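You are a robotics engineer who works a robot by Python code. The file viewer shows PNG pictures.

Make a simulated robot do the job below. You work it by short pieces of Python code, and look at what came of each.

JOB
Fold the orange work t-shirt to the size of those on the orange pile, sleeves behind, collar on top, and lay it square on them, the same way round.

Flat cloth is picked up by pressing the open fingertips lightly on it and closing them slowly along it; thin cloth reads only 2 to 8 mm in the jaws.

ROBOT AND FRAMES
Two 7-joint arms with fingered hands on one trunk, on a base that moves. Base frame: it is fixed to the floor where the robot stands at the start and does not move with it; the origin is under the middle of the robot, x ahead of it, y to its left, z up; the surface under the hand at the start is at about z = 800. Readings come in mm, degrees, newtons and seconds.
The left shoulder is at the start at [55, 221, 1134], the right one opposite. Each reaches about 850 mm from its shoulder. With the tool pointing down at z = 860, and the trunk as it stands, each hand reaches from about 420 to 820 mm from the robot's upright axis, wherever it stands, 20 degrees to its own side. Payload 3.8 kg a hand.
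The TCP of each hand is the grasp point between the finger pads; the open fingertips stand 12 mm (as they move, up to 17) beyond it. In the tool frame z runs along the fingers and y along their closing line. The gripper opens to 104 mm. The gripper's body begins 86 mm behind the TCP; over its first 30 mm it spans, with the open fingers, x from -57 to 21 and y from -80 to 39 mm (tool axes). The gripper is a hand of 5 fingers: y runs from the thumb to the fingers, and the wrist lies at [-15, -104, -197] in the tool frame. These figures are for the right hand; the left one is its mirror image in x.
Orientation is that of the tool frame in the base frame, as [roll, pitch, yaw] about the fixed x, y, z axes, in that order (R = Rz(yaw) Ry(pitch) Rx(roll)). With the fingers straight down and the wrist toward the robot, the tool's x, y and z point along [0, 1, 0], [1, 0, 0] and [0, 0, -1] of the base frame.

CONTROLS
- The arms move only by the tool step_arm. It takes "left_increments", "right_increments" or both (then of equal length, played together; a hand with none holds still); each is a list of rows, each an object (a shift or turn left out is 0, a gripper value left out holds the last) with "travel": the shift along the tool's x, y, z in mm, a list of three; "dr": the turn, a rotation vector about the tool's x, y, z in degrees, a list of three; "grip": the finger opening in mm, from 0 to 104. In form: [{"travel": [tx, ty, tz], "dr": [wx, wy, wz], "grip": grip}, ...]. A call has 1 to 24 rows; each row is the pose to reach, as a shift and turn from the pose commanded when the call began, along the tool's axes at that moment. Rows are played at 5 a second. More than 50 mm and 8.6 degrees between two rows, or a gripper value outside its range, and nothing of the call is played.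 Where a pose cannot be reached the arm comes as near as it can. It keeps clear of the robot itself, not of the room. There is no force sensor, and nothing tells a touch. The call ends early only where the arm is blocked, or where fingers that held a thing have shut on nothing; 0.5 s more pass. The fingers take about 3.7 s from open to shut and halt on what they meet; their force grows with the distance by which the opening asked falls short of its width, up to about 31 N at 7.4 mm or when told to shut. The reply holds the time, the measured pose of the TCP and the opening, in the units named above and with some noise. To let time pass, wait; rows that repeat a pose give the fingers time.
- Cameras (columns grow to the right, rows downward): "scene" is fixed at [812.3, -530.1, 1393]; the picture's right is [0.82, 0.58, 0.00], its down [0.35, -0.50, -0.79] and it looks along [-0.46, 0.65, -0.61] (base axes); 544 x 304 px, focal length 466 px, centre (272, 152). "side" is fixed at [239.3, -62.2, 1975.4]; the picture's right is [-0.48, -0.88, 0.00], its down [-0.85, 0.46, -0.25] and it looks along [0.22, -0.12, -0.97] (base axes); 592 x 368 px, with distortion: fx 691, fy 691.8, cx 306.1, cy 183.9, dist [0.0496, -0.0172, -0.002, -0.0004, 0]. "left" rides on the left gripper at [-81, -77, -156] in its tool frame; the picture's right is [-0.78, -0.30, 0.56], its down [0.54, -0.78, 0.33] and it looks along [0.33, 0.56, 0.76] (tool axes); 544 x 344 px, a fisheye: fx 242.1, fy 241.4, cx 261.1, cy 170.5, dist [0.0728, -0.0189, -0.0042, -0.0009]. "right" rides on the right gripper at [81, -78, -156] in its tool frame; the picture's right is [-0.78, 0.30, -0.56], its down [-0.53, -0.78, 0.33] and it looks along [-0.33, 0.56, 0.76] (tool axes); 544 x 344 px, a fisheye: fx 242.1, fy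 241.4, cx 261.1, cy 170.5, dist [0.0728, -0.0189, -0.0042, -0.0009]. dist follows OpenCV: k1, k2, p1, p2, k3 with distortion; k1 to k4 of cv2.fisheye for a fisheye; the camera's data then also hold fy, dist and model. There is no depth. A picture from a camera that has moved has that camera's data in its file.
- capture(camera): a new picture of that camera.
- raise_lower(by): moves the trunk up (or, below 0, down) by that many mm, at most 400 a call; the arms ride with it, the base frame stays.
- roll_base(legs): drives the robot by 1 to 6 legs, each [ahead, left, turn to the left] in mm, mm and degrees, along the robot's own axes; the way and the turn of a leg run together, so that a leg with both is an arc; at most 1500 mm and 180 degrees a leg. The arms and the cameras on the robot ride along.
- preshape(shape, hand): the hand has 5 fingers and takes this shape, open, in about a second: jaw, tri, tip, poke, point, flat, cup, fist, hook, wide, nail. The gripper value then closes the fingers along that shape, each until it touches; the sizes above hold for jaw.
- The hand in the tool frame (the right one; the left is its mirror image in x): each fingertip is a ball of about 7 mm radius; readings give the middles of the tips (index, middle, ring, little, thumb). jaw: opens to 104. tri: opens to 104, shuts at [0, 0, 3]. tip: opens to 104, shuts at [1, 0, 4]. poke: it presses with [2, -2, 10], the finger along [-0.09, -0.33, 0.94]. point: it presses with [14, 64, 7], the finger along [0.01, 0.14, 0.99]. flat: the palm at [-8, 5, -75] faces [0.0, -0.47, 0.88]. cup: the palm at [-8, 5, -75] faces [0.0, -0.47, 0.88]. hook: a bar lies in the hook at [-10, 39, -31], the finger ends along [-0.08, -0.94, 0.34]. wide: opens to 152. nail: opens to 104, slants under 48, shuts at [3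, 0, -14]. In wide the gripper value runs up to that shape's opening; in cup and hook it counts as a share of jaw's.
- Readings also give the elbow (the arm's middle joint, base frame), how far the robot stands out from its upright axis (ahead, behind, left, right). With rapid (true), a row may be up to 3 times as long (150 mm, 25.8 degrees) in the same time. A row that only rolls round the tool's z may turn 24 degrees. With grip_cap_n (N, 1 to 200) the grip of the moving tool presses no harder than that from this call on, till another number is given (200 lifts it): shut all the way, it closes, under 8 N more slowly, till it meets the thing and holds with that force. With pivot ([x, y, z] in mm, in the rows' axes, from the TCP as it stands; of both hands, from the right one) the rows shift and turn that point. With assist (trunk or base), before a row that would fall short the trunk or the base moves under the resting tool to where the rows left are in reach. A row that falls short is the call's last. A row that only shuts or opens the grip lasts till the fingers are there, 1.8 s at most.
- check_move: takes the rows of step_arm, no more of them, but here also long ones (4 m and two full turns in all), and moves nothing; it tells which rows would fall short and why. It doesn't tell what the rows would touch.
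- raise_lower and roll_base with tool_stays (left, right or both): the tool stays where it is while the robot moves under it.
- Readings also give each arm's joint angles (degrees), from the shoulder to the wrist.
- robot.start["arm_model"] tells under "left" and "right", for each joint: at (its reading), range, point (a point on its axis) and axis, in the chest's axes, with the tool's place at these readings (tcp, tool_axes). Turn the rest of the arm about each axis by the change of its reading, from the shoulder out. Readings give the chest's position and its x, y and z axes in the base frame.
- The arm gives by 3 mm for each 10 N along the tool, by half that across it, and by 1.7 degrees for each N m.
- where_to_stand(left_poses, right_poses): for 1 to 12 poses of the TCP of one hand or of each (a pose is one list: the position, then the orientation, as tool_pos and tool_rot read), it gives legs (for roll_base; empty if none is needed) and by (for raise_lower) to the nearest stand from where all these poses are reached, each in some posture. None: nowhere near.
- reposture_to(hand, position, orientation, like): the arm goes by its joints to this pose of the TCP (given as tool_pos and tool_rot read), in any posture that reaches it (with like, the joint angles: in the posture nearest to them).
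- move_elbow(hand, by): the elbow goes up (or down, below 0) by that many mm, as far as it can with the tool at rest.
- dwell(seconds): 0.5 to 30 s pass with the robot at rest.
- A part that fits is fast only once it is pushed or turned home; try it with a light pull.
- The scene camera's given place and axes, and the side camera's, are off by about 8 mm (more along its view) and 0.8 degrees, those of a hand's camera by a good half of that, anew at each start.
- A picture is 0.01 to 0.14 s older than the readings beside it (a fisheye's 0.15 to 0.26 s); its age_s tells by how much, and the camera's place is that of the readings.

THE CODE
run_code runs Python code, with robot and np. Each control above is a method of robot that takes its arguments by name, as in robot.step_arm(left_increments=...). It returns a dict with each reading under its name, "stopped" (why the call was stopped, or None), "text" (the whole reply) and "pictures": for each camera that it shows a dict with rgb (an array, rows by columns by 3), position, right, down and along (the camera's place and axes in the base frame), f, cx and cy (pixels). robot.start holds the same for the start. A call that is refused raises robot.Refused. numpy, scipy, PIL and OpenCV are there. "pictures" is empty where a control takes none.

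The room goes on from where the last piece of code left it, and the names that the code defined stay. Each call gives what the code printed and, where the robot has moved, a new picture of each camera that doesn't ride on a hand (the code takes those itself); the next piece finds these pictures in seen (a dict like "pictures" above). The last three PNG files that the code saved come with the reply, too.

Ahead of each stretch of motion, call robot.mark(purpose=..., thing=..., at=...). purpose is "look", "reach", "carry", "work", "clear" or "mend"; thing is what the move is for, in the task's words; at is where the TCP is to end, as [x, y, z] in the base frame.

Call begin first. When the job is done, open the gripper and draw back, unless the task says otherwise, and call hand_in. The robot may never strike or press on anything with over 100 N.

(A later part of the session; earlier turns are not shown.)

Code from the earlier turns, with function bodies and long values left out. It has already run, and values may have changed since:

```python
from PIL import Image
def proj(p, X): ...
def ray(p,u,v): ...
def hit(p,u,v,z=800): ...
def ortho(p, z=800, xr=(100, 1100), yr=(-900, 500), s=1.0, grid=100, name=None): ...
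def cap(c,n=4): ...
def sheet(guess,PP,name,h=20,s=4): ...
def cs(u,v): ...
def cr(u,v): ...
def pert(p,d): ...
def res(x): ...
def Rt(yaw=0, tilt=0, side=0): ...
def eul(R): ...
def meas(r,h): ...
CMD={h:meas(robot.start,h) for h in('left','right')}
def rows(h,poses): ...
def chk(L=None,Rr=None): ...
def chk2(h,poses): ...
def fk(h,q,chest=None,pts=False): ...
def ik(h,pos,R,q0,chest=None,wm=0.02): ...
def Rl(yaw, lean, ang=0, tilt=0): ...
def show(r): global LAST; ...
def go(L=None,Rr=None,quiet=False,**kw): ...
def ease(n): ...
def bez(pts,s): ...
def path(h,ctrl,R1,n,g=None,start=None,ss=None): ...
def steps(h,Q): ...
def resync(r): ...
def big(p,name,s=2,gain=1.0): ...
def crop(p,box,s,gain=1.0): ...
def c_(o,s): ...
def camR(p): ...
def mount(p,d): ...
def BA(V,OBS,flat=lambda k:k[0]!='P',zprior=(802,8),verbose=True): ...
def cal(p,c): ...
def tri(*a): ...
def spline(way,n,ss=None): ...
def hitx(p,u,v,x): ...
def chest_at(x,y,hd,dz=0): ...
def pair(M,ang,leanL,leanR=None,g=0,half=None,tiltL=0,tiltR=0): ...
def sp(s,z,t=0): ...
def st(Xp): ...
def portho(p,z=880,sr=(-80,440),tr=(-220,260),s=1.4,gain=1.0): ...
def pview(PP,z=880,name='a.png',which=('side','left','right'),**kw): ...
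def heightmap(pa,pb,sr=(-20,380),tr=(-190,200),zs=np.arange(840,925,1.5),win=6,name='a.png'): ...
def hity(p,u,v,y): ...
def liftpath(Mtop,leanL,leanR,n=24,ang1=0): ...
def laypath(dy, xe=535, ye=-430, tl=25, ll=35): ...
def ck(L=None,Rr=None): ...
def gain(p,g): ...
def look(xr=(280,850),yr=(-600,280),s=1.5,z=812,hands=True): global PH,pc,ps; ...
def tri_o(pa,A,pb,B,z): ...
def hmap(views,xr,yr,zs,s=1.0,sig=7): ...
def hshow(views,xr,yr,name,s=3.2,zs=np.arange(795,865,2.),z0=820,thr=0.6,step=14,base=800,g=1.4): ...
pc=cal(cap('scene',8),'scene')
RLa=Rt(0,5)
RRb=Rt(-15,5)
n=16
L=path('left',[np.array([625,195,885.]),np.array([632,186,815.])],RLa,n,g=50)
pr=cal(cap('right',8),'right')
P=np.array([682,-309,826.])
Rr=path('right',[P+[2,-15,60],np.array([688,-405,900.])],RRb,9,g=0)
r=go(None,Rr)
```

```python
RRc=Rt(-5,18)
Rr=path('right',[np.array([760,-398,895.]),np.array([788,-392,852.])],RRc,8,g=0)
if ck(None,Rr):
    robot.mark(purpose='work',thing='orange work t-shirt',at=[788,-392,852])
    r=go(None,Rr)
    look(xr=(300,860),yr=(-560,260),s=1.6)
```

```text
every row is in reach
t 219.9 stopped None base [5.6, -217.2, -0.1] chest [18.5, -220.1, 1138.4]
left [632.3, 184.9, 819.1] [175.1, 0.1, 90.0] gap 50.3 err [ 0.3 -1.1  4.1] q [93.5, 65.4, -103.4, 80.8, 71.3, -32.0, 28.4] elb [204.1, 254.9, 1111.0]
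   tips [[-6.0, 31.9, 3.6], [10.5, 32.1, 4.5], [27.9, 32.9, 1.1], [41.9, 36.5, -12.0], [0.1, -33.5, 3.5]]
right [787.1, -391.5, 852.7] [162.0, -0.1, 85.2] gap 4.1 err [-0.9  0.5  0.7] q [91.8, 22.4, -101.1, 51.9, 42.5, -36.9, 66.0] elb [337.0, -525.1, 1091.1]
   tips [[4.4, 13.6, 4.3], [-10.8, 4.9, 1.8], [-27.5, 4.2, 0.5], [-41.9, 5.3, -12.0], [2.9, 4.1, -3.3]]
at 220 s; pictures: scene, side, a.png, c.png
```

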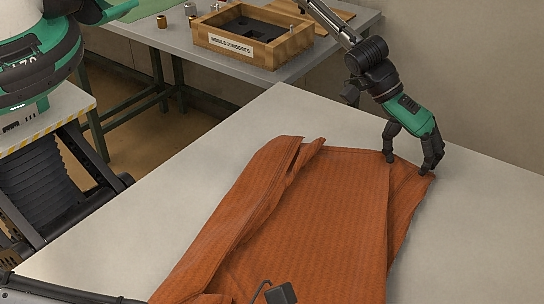

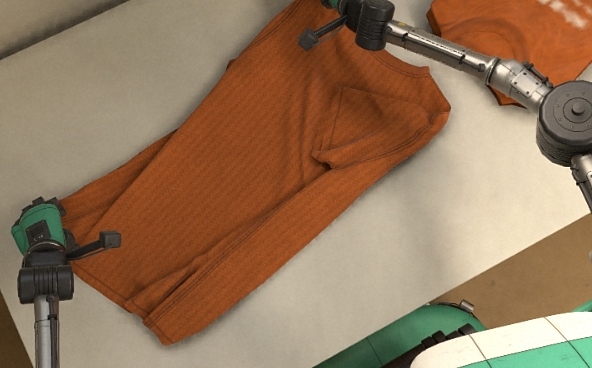

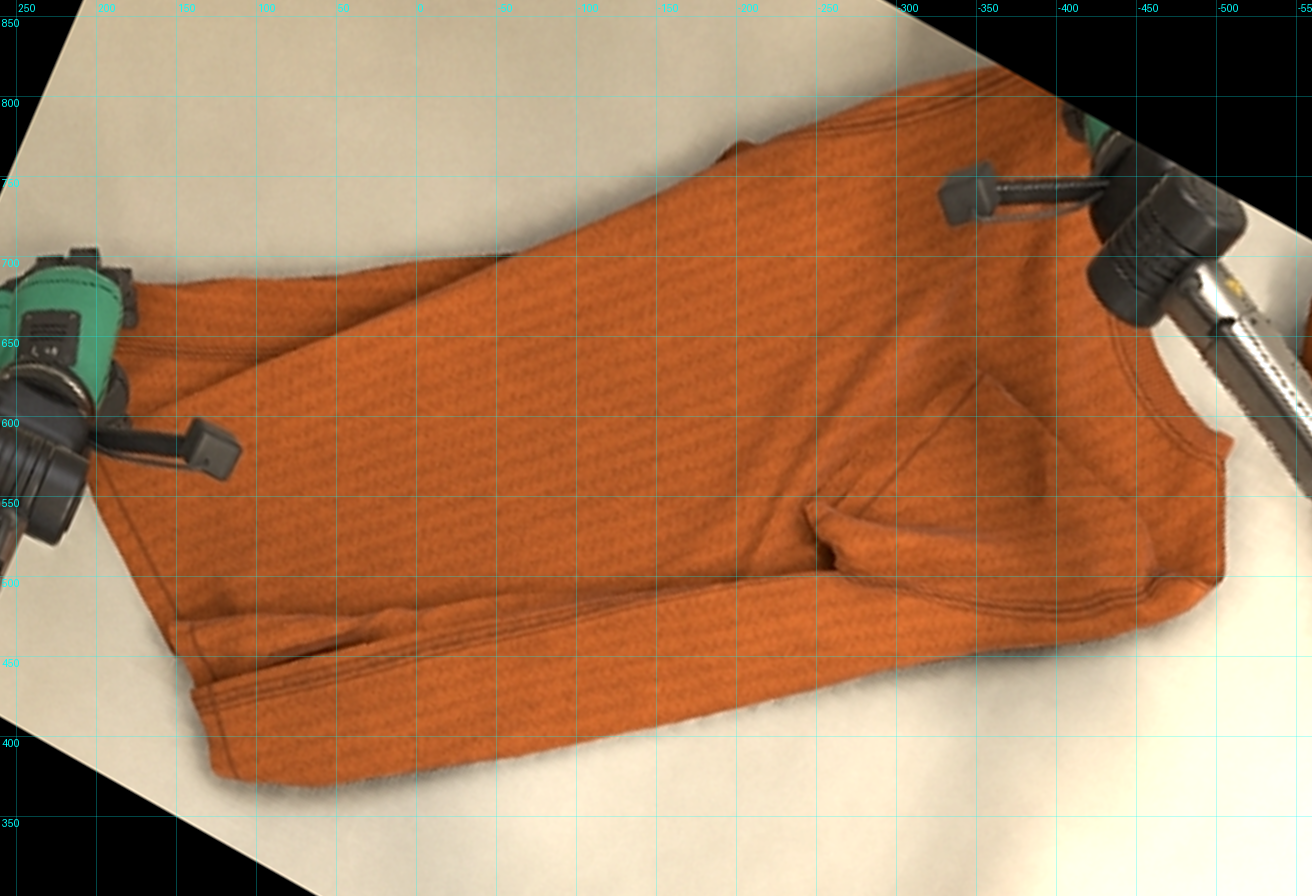

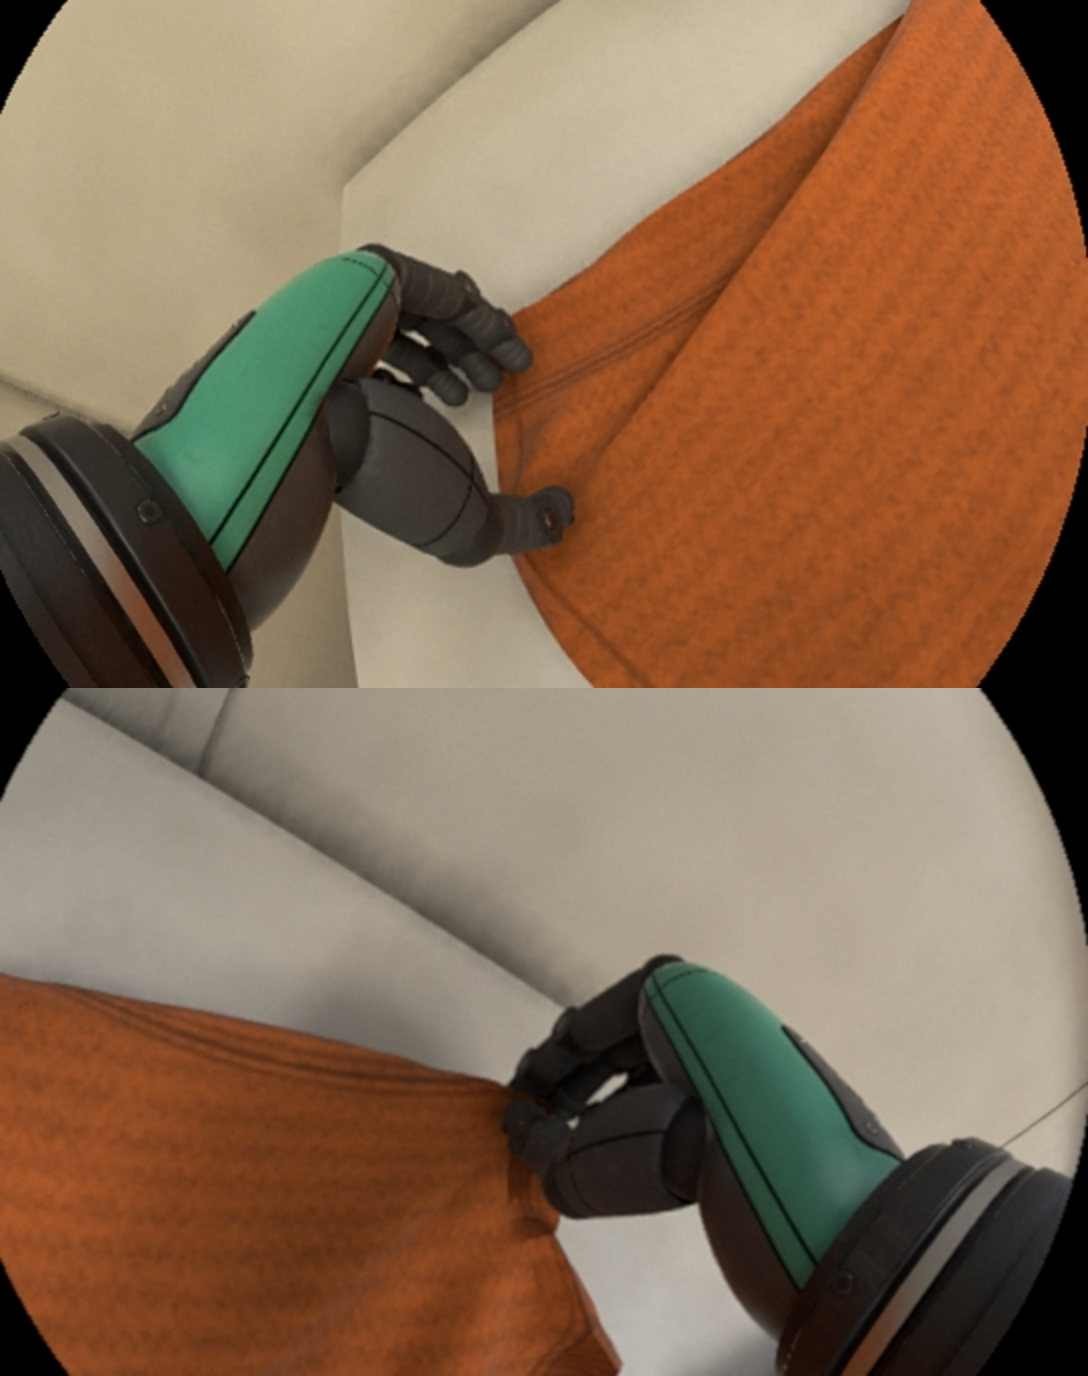

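```python
RRd=Rt(5,22)
Rr=path('right',[np.array([770,-400,880.]),np.array([738,-410,872.]),np.array([735,-410,848.])],RRd,7,g=0)
if ck(None,Rr):
    robot.mark(purpose='work',thing='orange work t-shirt',at=[735,-410,848])
    r=go(None,Rr)
    look(xr=(300,860),yr=(-560,260),s=1.6)
    big(pc,'b.png',2.2,1.2)
```

```text
every row is in reach
t 222.0 stopped None base [5.6, -217.2, -0.1] chest [18.8, -220.2, 1137.6]
left [632.4, 184.8, 819.1] [175.1, 0.1, 90.0] gap 50.3 err [ 0.4 -1.2  4.1] q [93.6, 65.5, -103.4, 80.9, 71.2, -32.1, 28.4] elb [204.1, 254.9, 1111.0]
   tips [[-6.0, 31.9, 3.6], [10.5, 32.1, 4.5], [27.9, 32.9, 1.1], [41.9, 36.5, -12.0], [0.1, -33.5, 3.5]]
right [734.3, -410.0, 848.7] [158.1, 0.0, 95.0] gap 4.1 err [-0.7  0.   0.7] q [91.6, 39.6, -102.1, 75.8, 29.3, -32.0, 72.8] elb [300.0, -603.9, 1094.0]
   tips [[4.4, 13.6, 4.3], [-10.8, 4.9, 1.8], [-27.5, 4.2, 0.5], [-41.9, 5.3, -12.0], [2.9, 4.1, -3.3]]
at 222 s; pictures: scene, side, a.png, c.png, b.png
```

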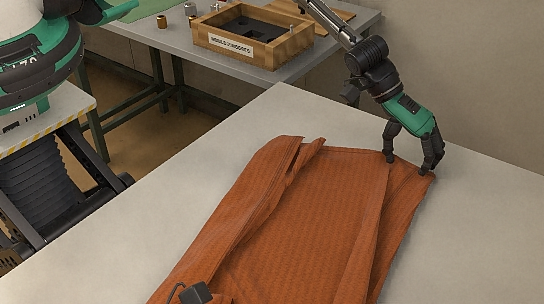

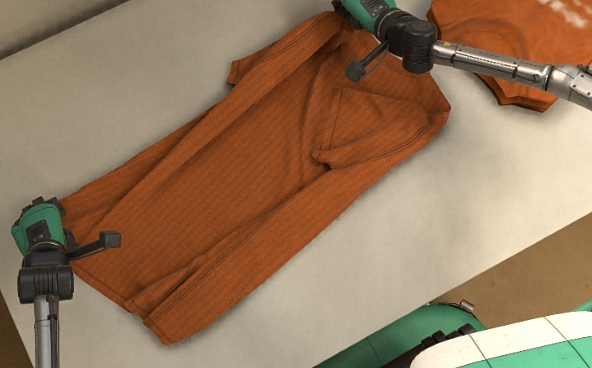

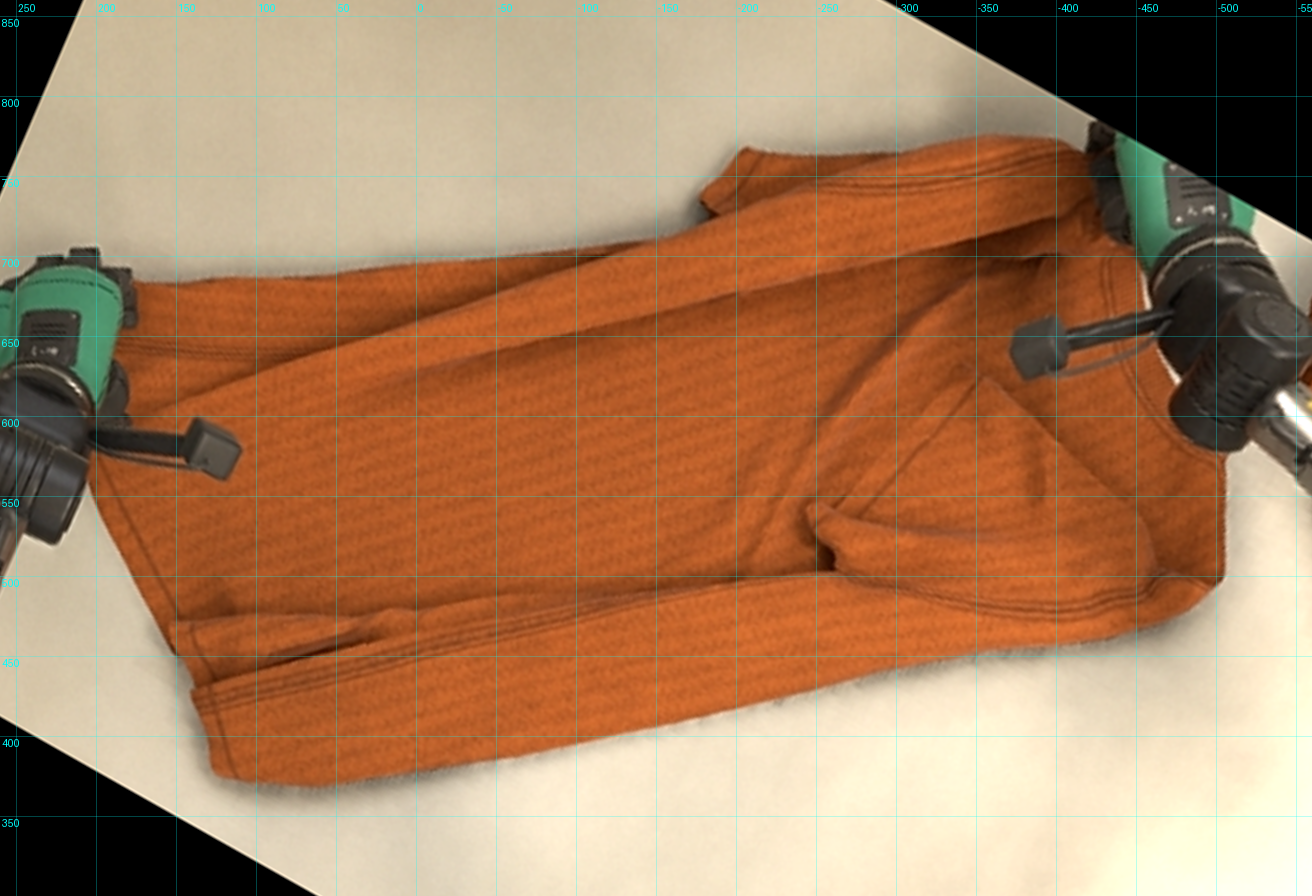

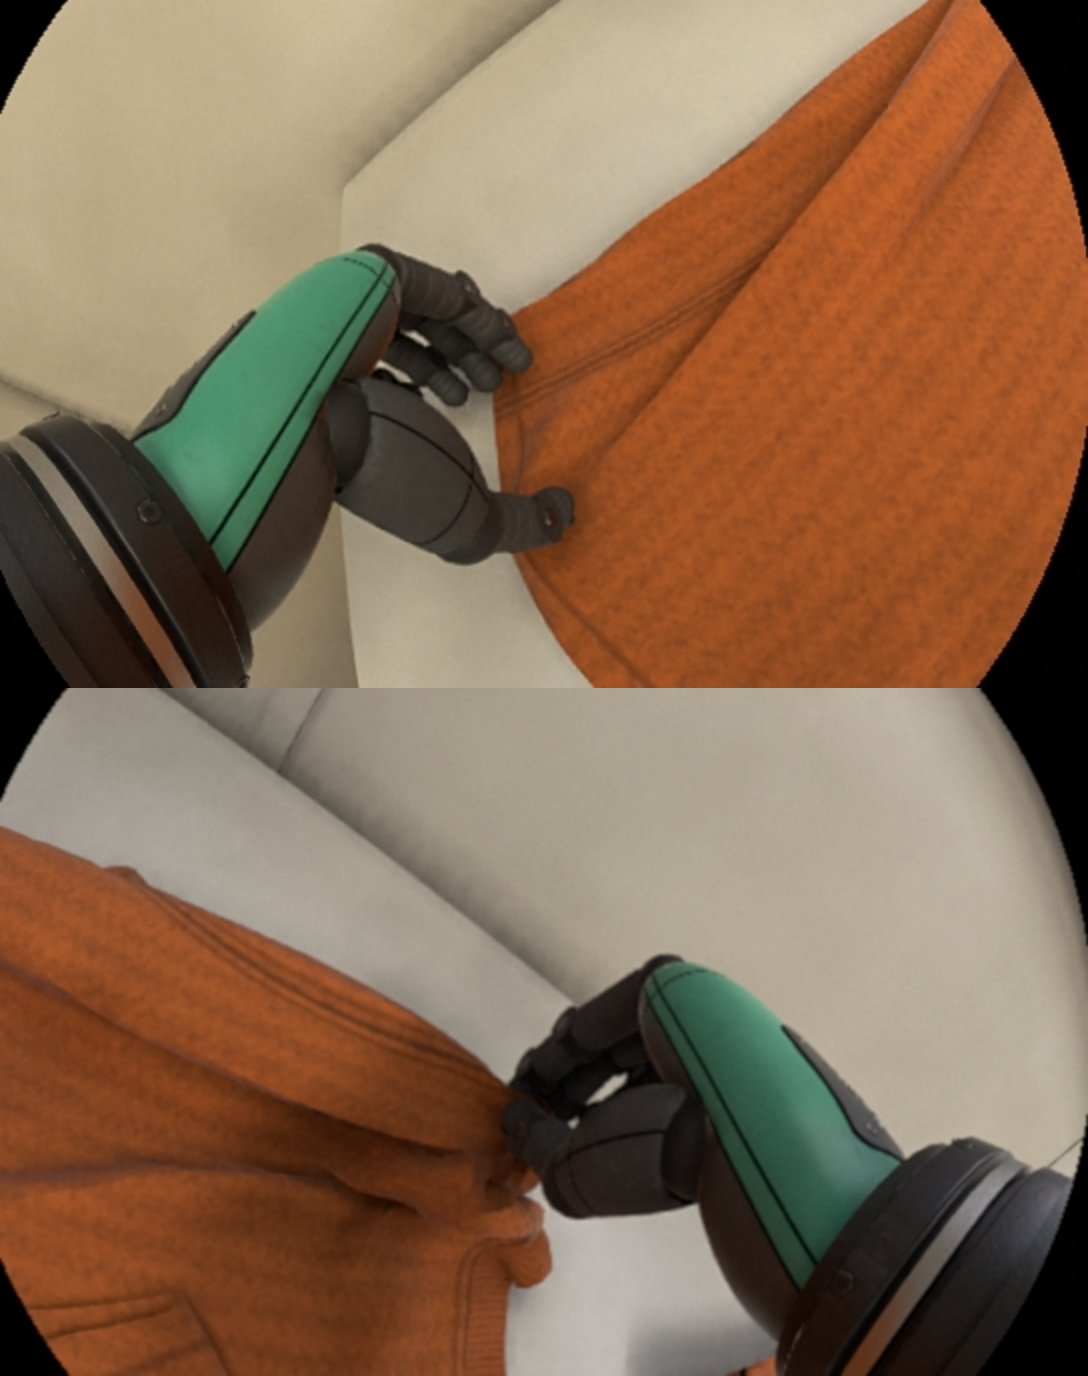

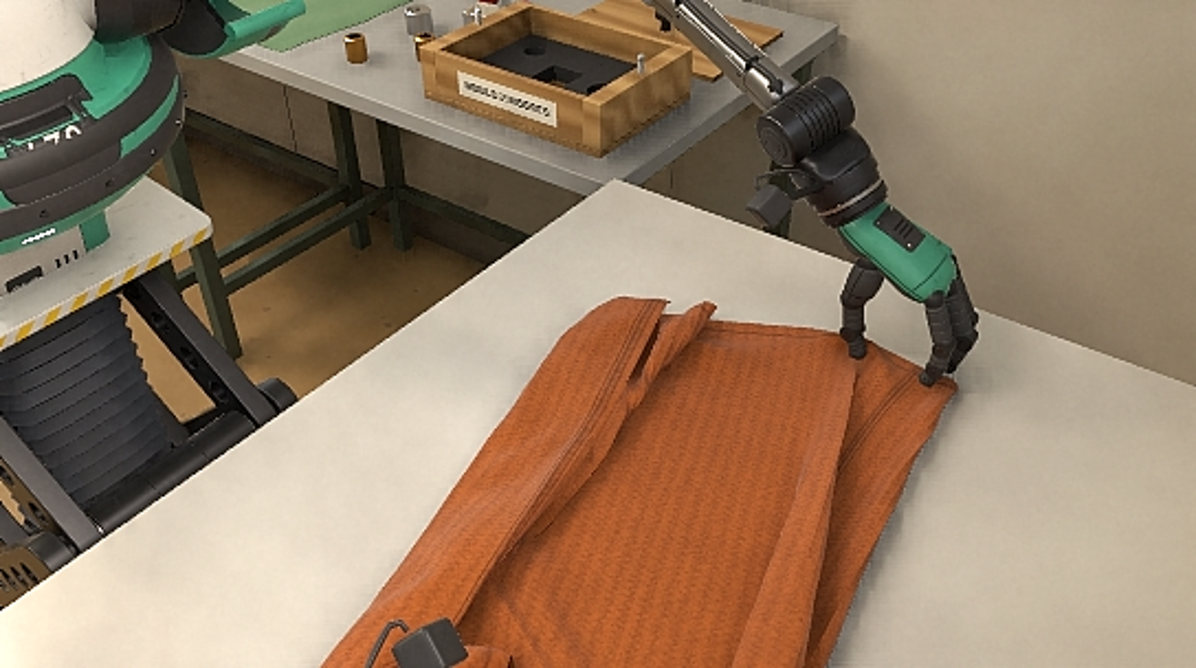

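```python
pR=CMD['right'][0]; pL=CMD['left'][0]
RRe=Rt(15,15)
Rr=[(pR+[-3,0,-5],RRd,14),(pR+[-5,0,-3],RRd,28),(pR+[-8,0,8],RRd,40)]
Rr+=path('right',[pR+[-20,10,80],np.array([745,-260,930.]),np.array([750,-225,895.])],RRe,11,g=40,start=Rr[-1][:2])
RLb=Rt(5,3); PL=np.array([673,183,816.])
L=[(pL,RLa,50)]*3+[(pL+[0,0,12],RLa,50)]+path('left',[pL+[10,0,45],PL+[0,0,45],PL],RLb,10,g=50,start=(pL+[0,0,12],RLa))
L=[(a,b,50 if i<6 else 38) for i,(a,b,_) in enumerate(L)]
if ck(L,Rr):
    robot.mark(purpose='reach',thing='orange work t-shirt',at=[750,-225,895])
    r=go(L,Rr)
    if r['stopped']: resync(r)
    look(xr=(300,860),yr=(-560,260),s=1.6)
```

```text
every row is in reach
t 225.3 stopped None base [5.5, -217.2, -0.1] chest [18.6, -219.9, 1139.1]
left [672.9, 183.2, 817.9] [176.9, 0.2, 94.9] gap 39.2 err [-0.1  0.2  1.9] q [92.1, 55.8, -101.2, 68.0, 74.0, -35.4, 28.8] elb [244.0, 226.9, 1104.9]
   tips [[-6.1, 25.9, 4.2], [10.1, 25.8, 4.5], [27.5, 26.3, 1.0], [41.4, 28.7, -12.5], [-0.1, -26.8, 1.6]]
right [748.7, -224.7, 896.1] [165.0, 0.1, 105.0] gap 40.3 err [-1.3  0.3  1.1] q [97.0, 12.7, -101.1, 55.8, 57.2, -37.1, 49.6] elb [349.0, -475.9, 1116.9]
   tips [[5.7, 27.0, 4.4], [-9.8, 26.6, 4.2], [-27.0, 27.6, -0.2], [-41.5, 28.9, -12.0], [-0.6, -27.2, 3.5]]
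at 225 s; pictures: scene, side, a.png, c.png
```

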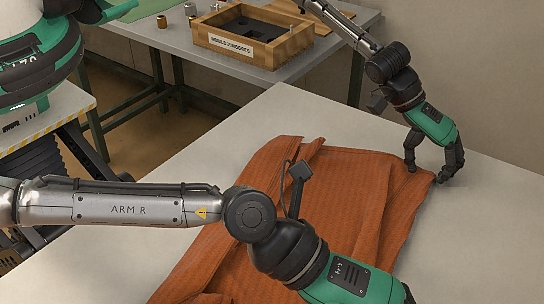

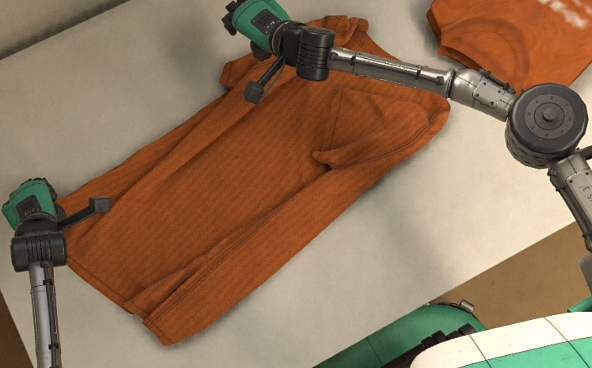

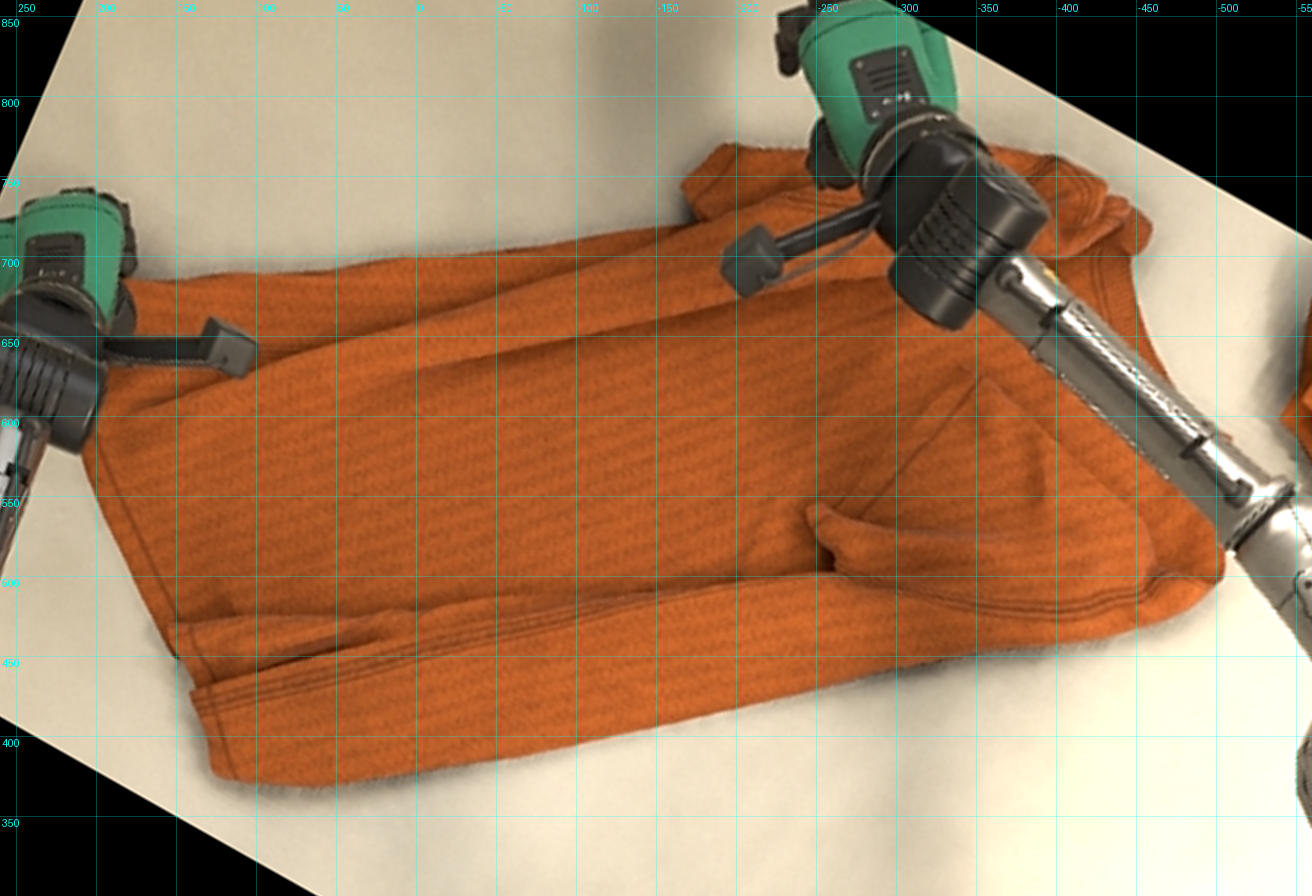

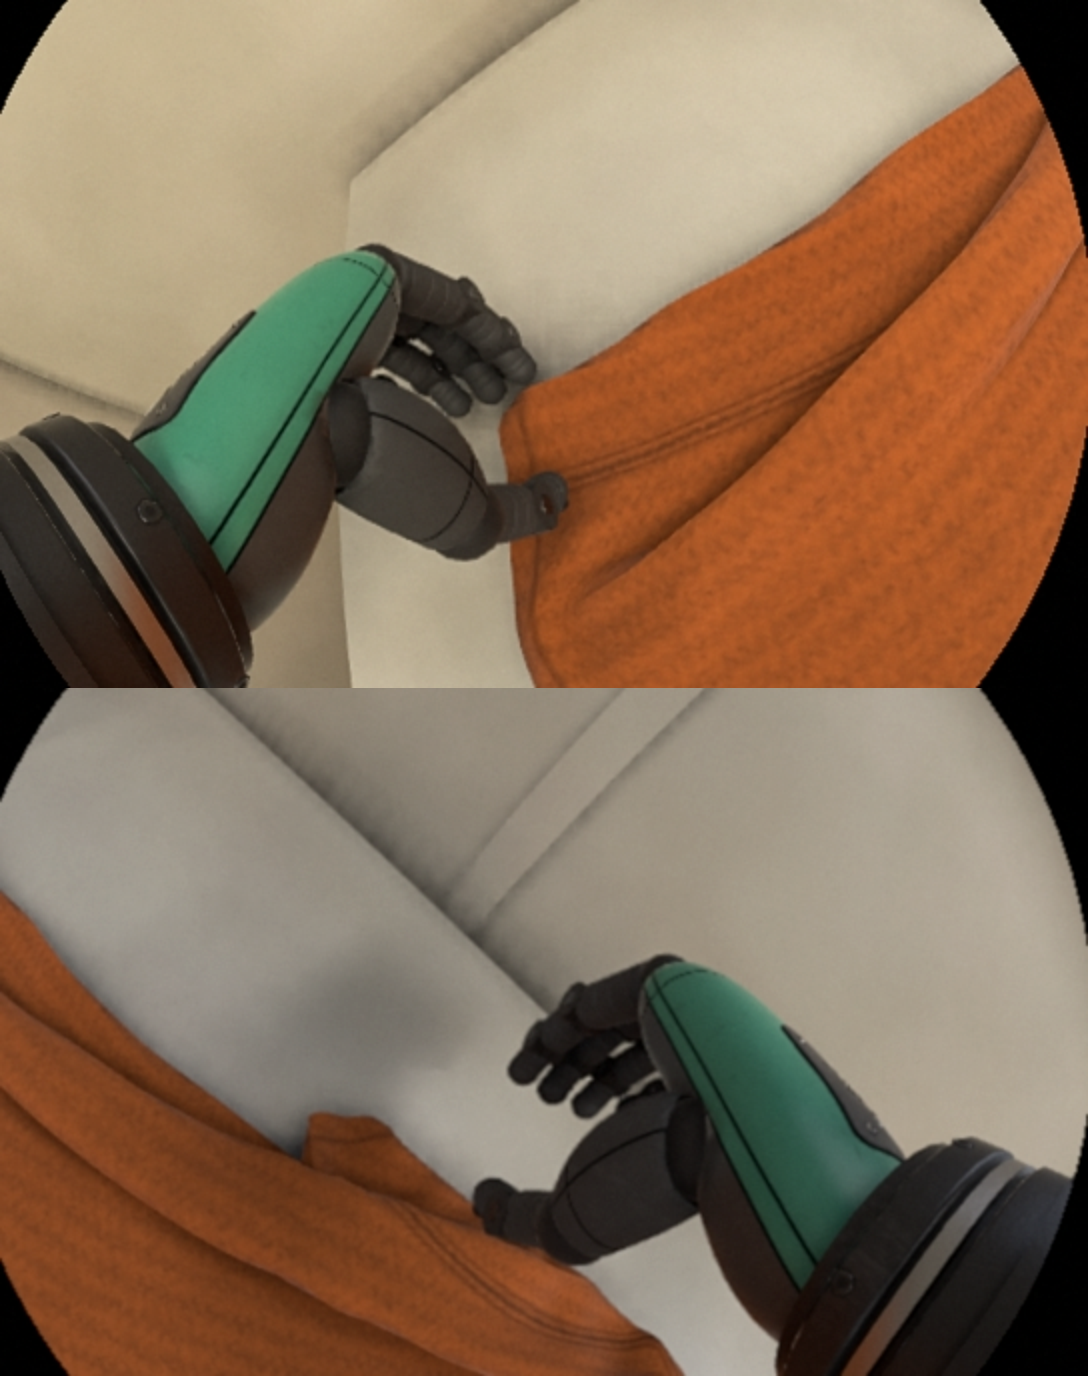

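```python
pr=cal(cap('right',8),'right'); ps=cal(cap('side',8),'side')
W=Image.new('RGB',(1200,1200))
W.paste(ortho(gain(pr,1.7),z=815,xr=(680,800),yr=(-330,-90),s=5,grid=20),(0,0))
W.paste(ortho(gain(ps,1.4),z=815,xr=(680,800),yr=(-330,-90),s=5,grid=20),(0,600)); W.save('a.png')
hshow([pr,ps],(660,800),(-300,-100),'b.png',s=6,step=9,g=1.7);
```

```text
at 225 s; pictures: a.png, b.png
```

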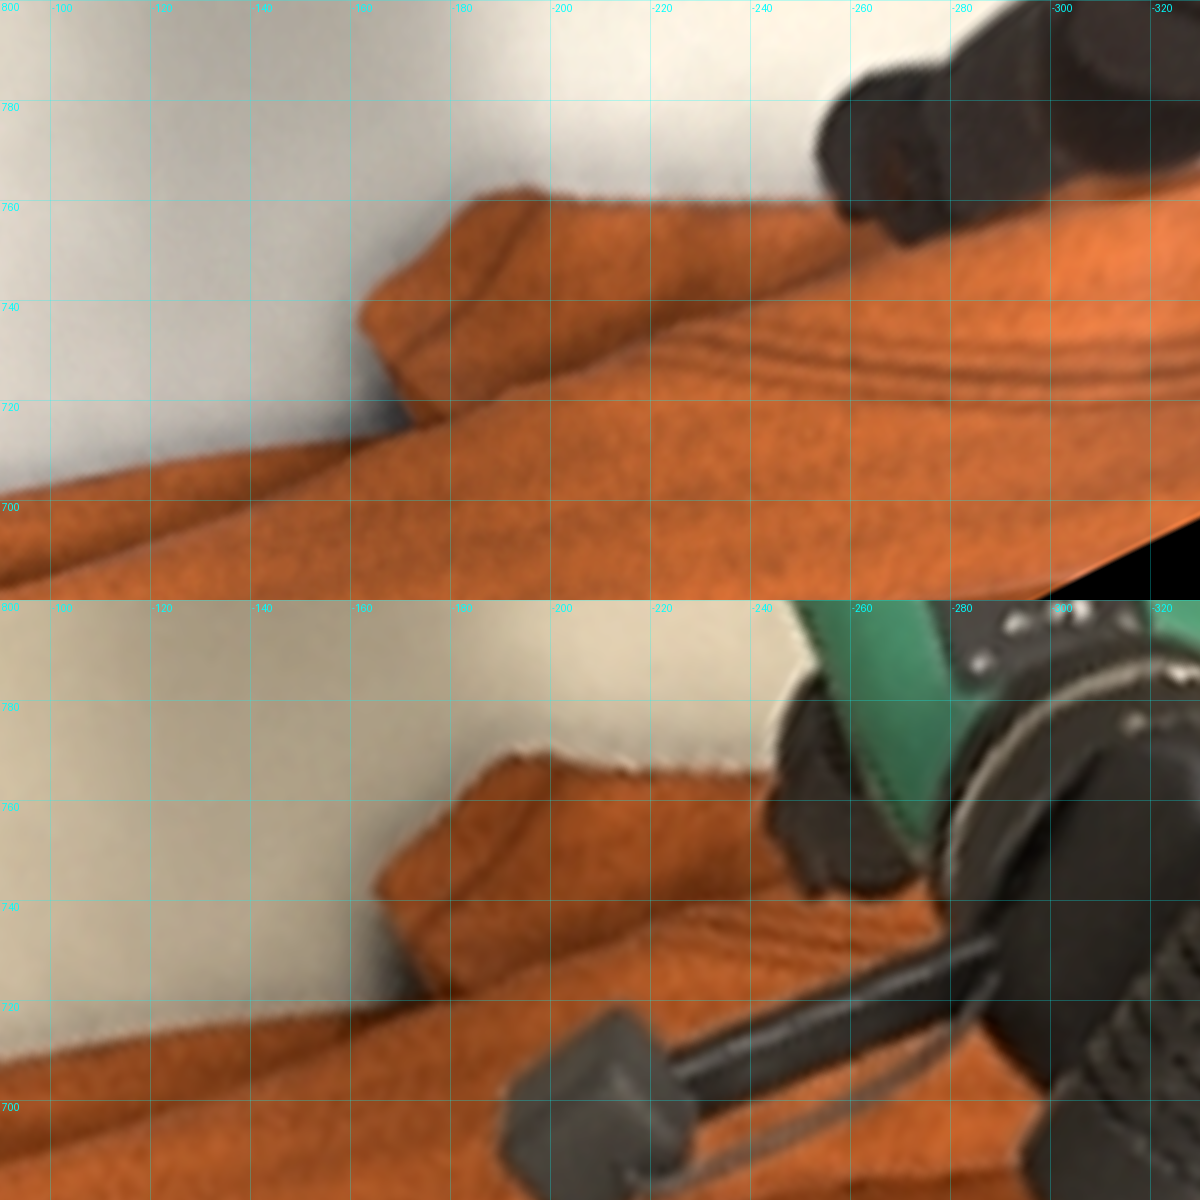

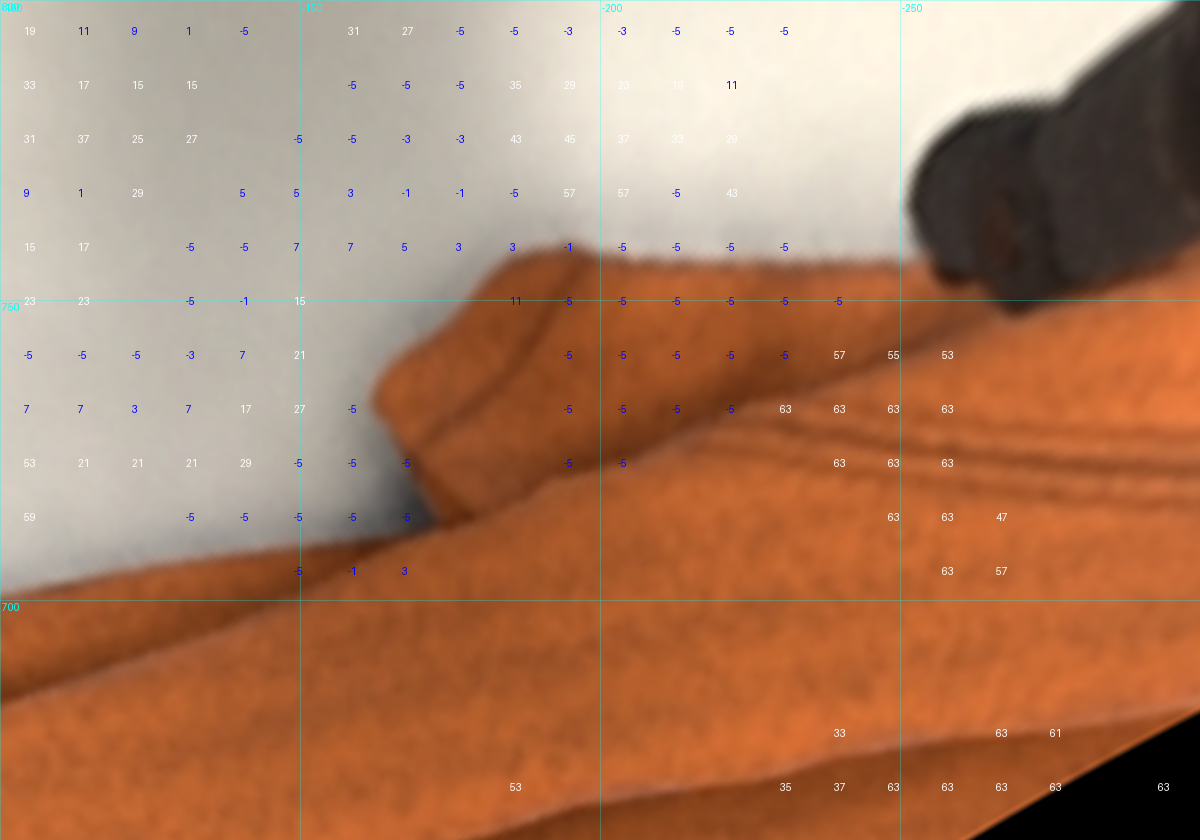

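```python
RRf=Rt(12,4); PR=np.array([750,-196,812.])
Rr=path('right',[PR+[2,-5,45],PR],RRf,7,g=35)
L=[(PL,RLb,38)]*7
if ck(L,Rr):
    robot.mark(purpose='reach',thing='orange work t-shirt',at=list(PR))
    r=go(L,Rr)
    PH={c:cal(cap(c,3),c) for c in('left','right')}
    crop(PH['right'],(130,100,400,344),4,1.5).save('a.png')
```

```text
right hand would fall short: row 7 (row 7: the arm is stretched; short by 7.0 mm and 1.0 degrees; the last pose is in reach with the trunk moved by -100.0 mm; with assist the robot looks for a place from which the rows are in reach)
at 225 s; pictures: scene, side
```

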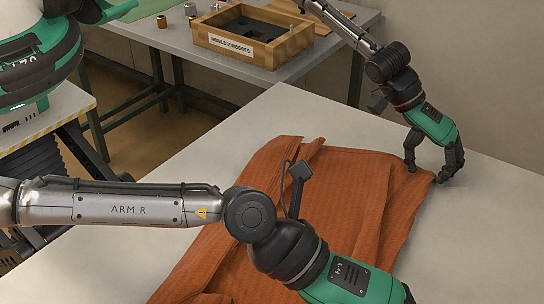

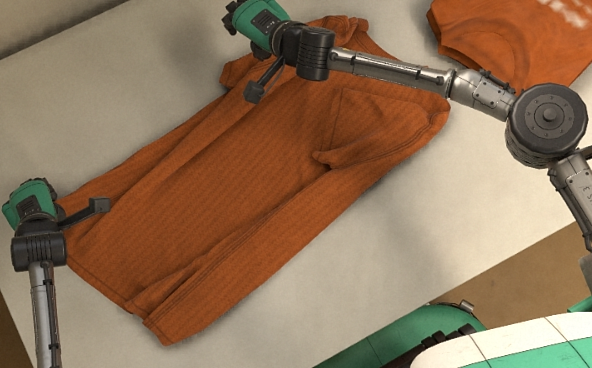

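```python
RRf=Rt(15,10); PR=np.array([750,-196,813.5])
Rr=path('right',[PR+[2,-5,45],PR],RRf,7,g=35)
if ck(None,Rr):
    robot.mark(purpose='reach',thing='orange work t-shirt',at=list(PR))
    r=go(None,Rr)
    PH={c:cal(cap(c,3),c) for c in('left','right')}
    crop(PH['right'],(130,100,400,344),4,1.5).save('a.png')
```

```text
every row is in reach
t 227.2 stopped None base [5.5, -217.2, -0.1] chest [18.3, -219.9, 1138.7]
left [672.7, 183.2, 818.3] [176.9, 0.2, 94.9] gap 39.2 err [-0.3  0.2  2.3] q [92.1, 55.8, -101.2, 68.1, 74.0, -35.5, 28.8] elb [244.1, 227.2, 1103.9]
   tips [[-6.1, 25.9, 4.2], [10.1, 25.8, 4.5], [27.5, 26.3, 1.0], [41.4, 28.7, -12.5], [0.4, -26.9, 3.4]]
right [749.2, -195.6, 816.3] [169.7, -0.1, 105.1] gap 34.4 err [-0.8  0.4  2.8] q [88.2, -1.4, -100.5, 33.0, 65.3, -32.9, 37.4] elb [343.2, -404.0, 1073.1]
   tips [[6.1, 24.2, 4.2], [-10.9, 22.9, 4.2], [-27.6, 25.1, 0.7], [-41.1, 26.5, -12.3], [-0.4, -24.8, 3.4]]
at 228 s; pictures: scene, side, a.png
```

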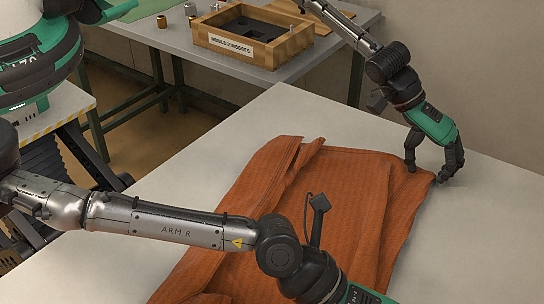

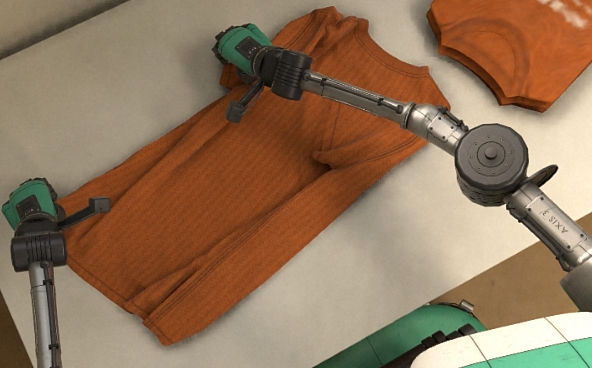

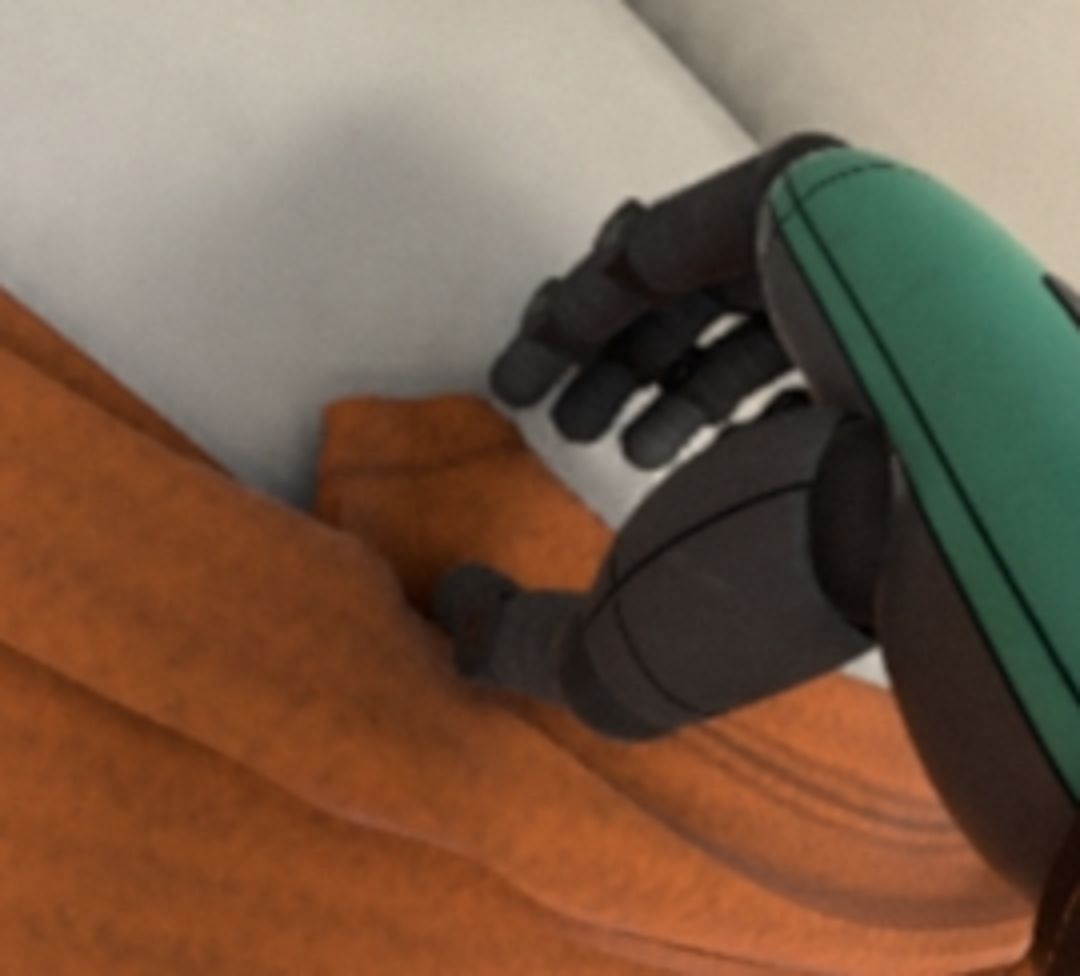

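```python
robot.mark(purpose='work',thing='orange work t-shirt',at=[740,-245,985])
L=[(PL,RLb,g) for g in (26,16,8,0,0)]; Rr=[(PR+[0,0,-dz],RRf,g) for g,dz in ((24,0.5),(15,1.5),(8,2.5),(0,3),(0,3))]
r=go(L,Rr,quiet=True); print(r['left_finger_gap'],r['right_finger_gap'])
L=path('left',[PL+[8,3,50],np.array([662,188,915.])],Rt(8,12),10,g=0)
Rr=path('right',[PR+[15,-10,90],np.array([742,-245,985.])],Rt(15,15),10,g=0)
if ck(L,Rr):
    r=go(L,Rr)
    look(xr=(300,860),yr=(-560,260),s=1.6)
```

```text
4.1 4.4
every row is in reach
t 233.4 stopped None base [5.5, -217.2, -0.1] chest [19.3, -219.5, 1138.2]
left [662.5, 188.6, 914.4] [168.0, 0.0, 97.9] gap 4.1 err [ 0.5  0.6 -0.6] q [101.1, 66.6, -100.2, 85.2, 60.3, -40.2, 42.7] elb [201.1, 258.1, 1132.0]
   tips [[-4.3, 13.8, 4.7], [10.6, 5.2, 2.5], [27.1, 4.3, 1.1], [43.1, 6.7, -12.4], [0.2, 5.0, -3.0]]
right [741.4, -244.3, 985.0] [165.3, -0.1, 104.9] gap 0.0 err [-0.6  0.7  0. ] q [105.8, 18.5, -98.7, 63.3, 65.4, -44.3, 44.3] elb [342.9, -505.2, 1162.0]
   tips [[6.9, 11.3, 6.2], [-13.6, 6.2, 1.9], [-27.9, 0.4, -0.1], [-43.2, 3.4, -11.7], [-0.8, 3.4, -0.6]]
at 234 s; pictures: scene, side, a.png, c.png
```

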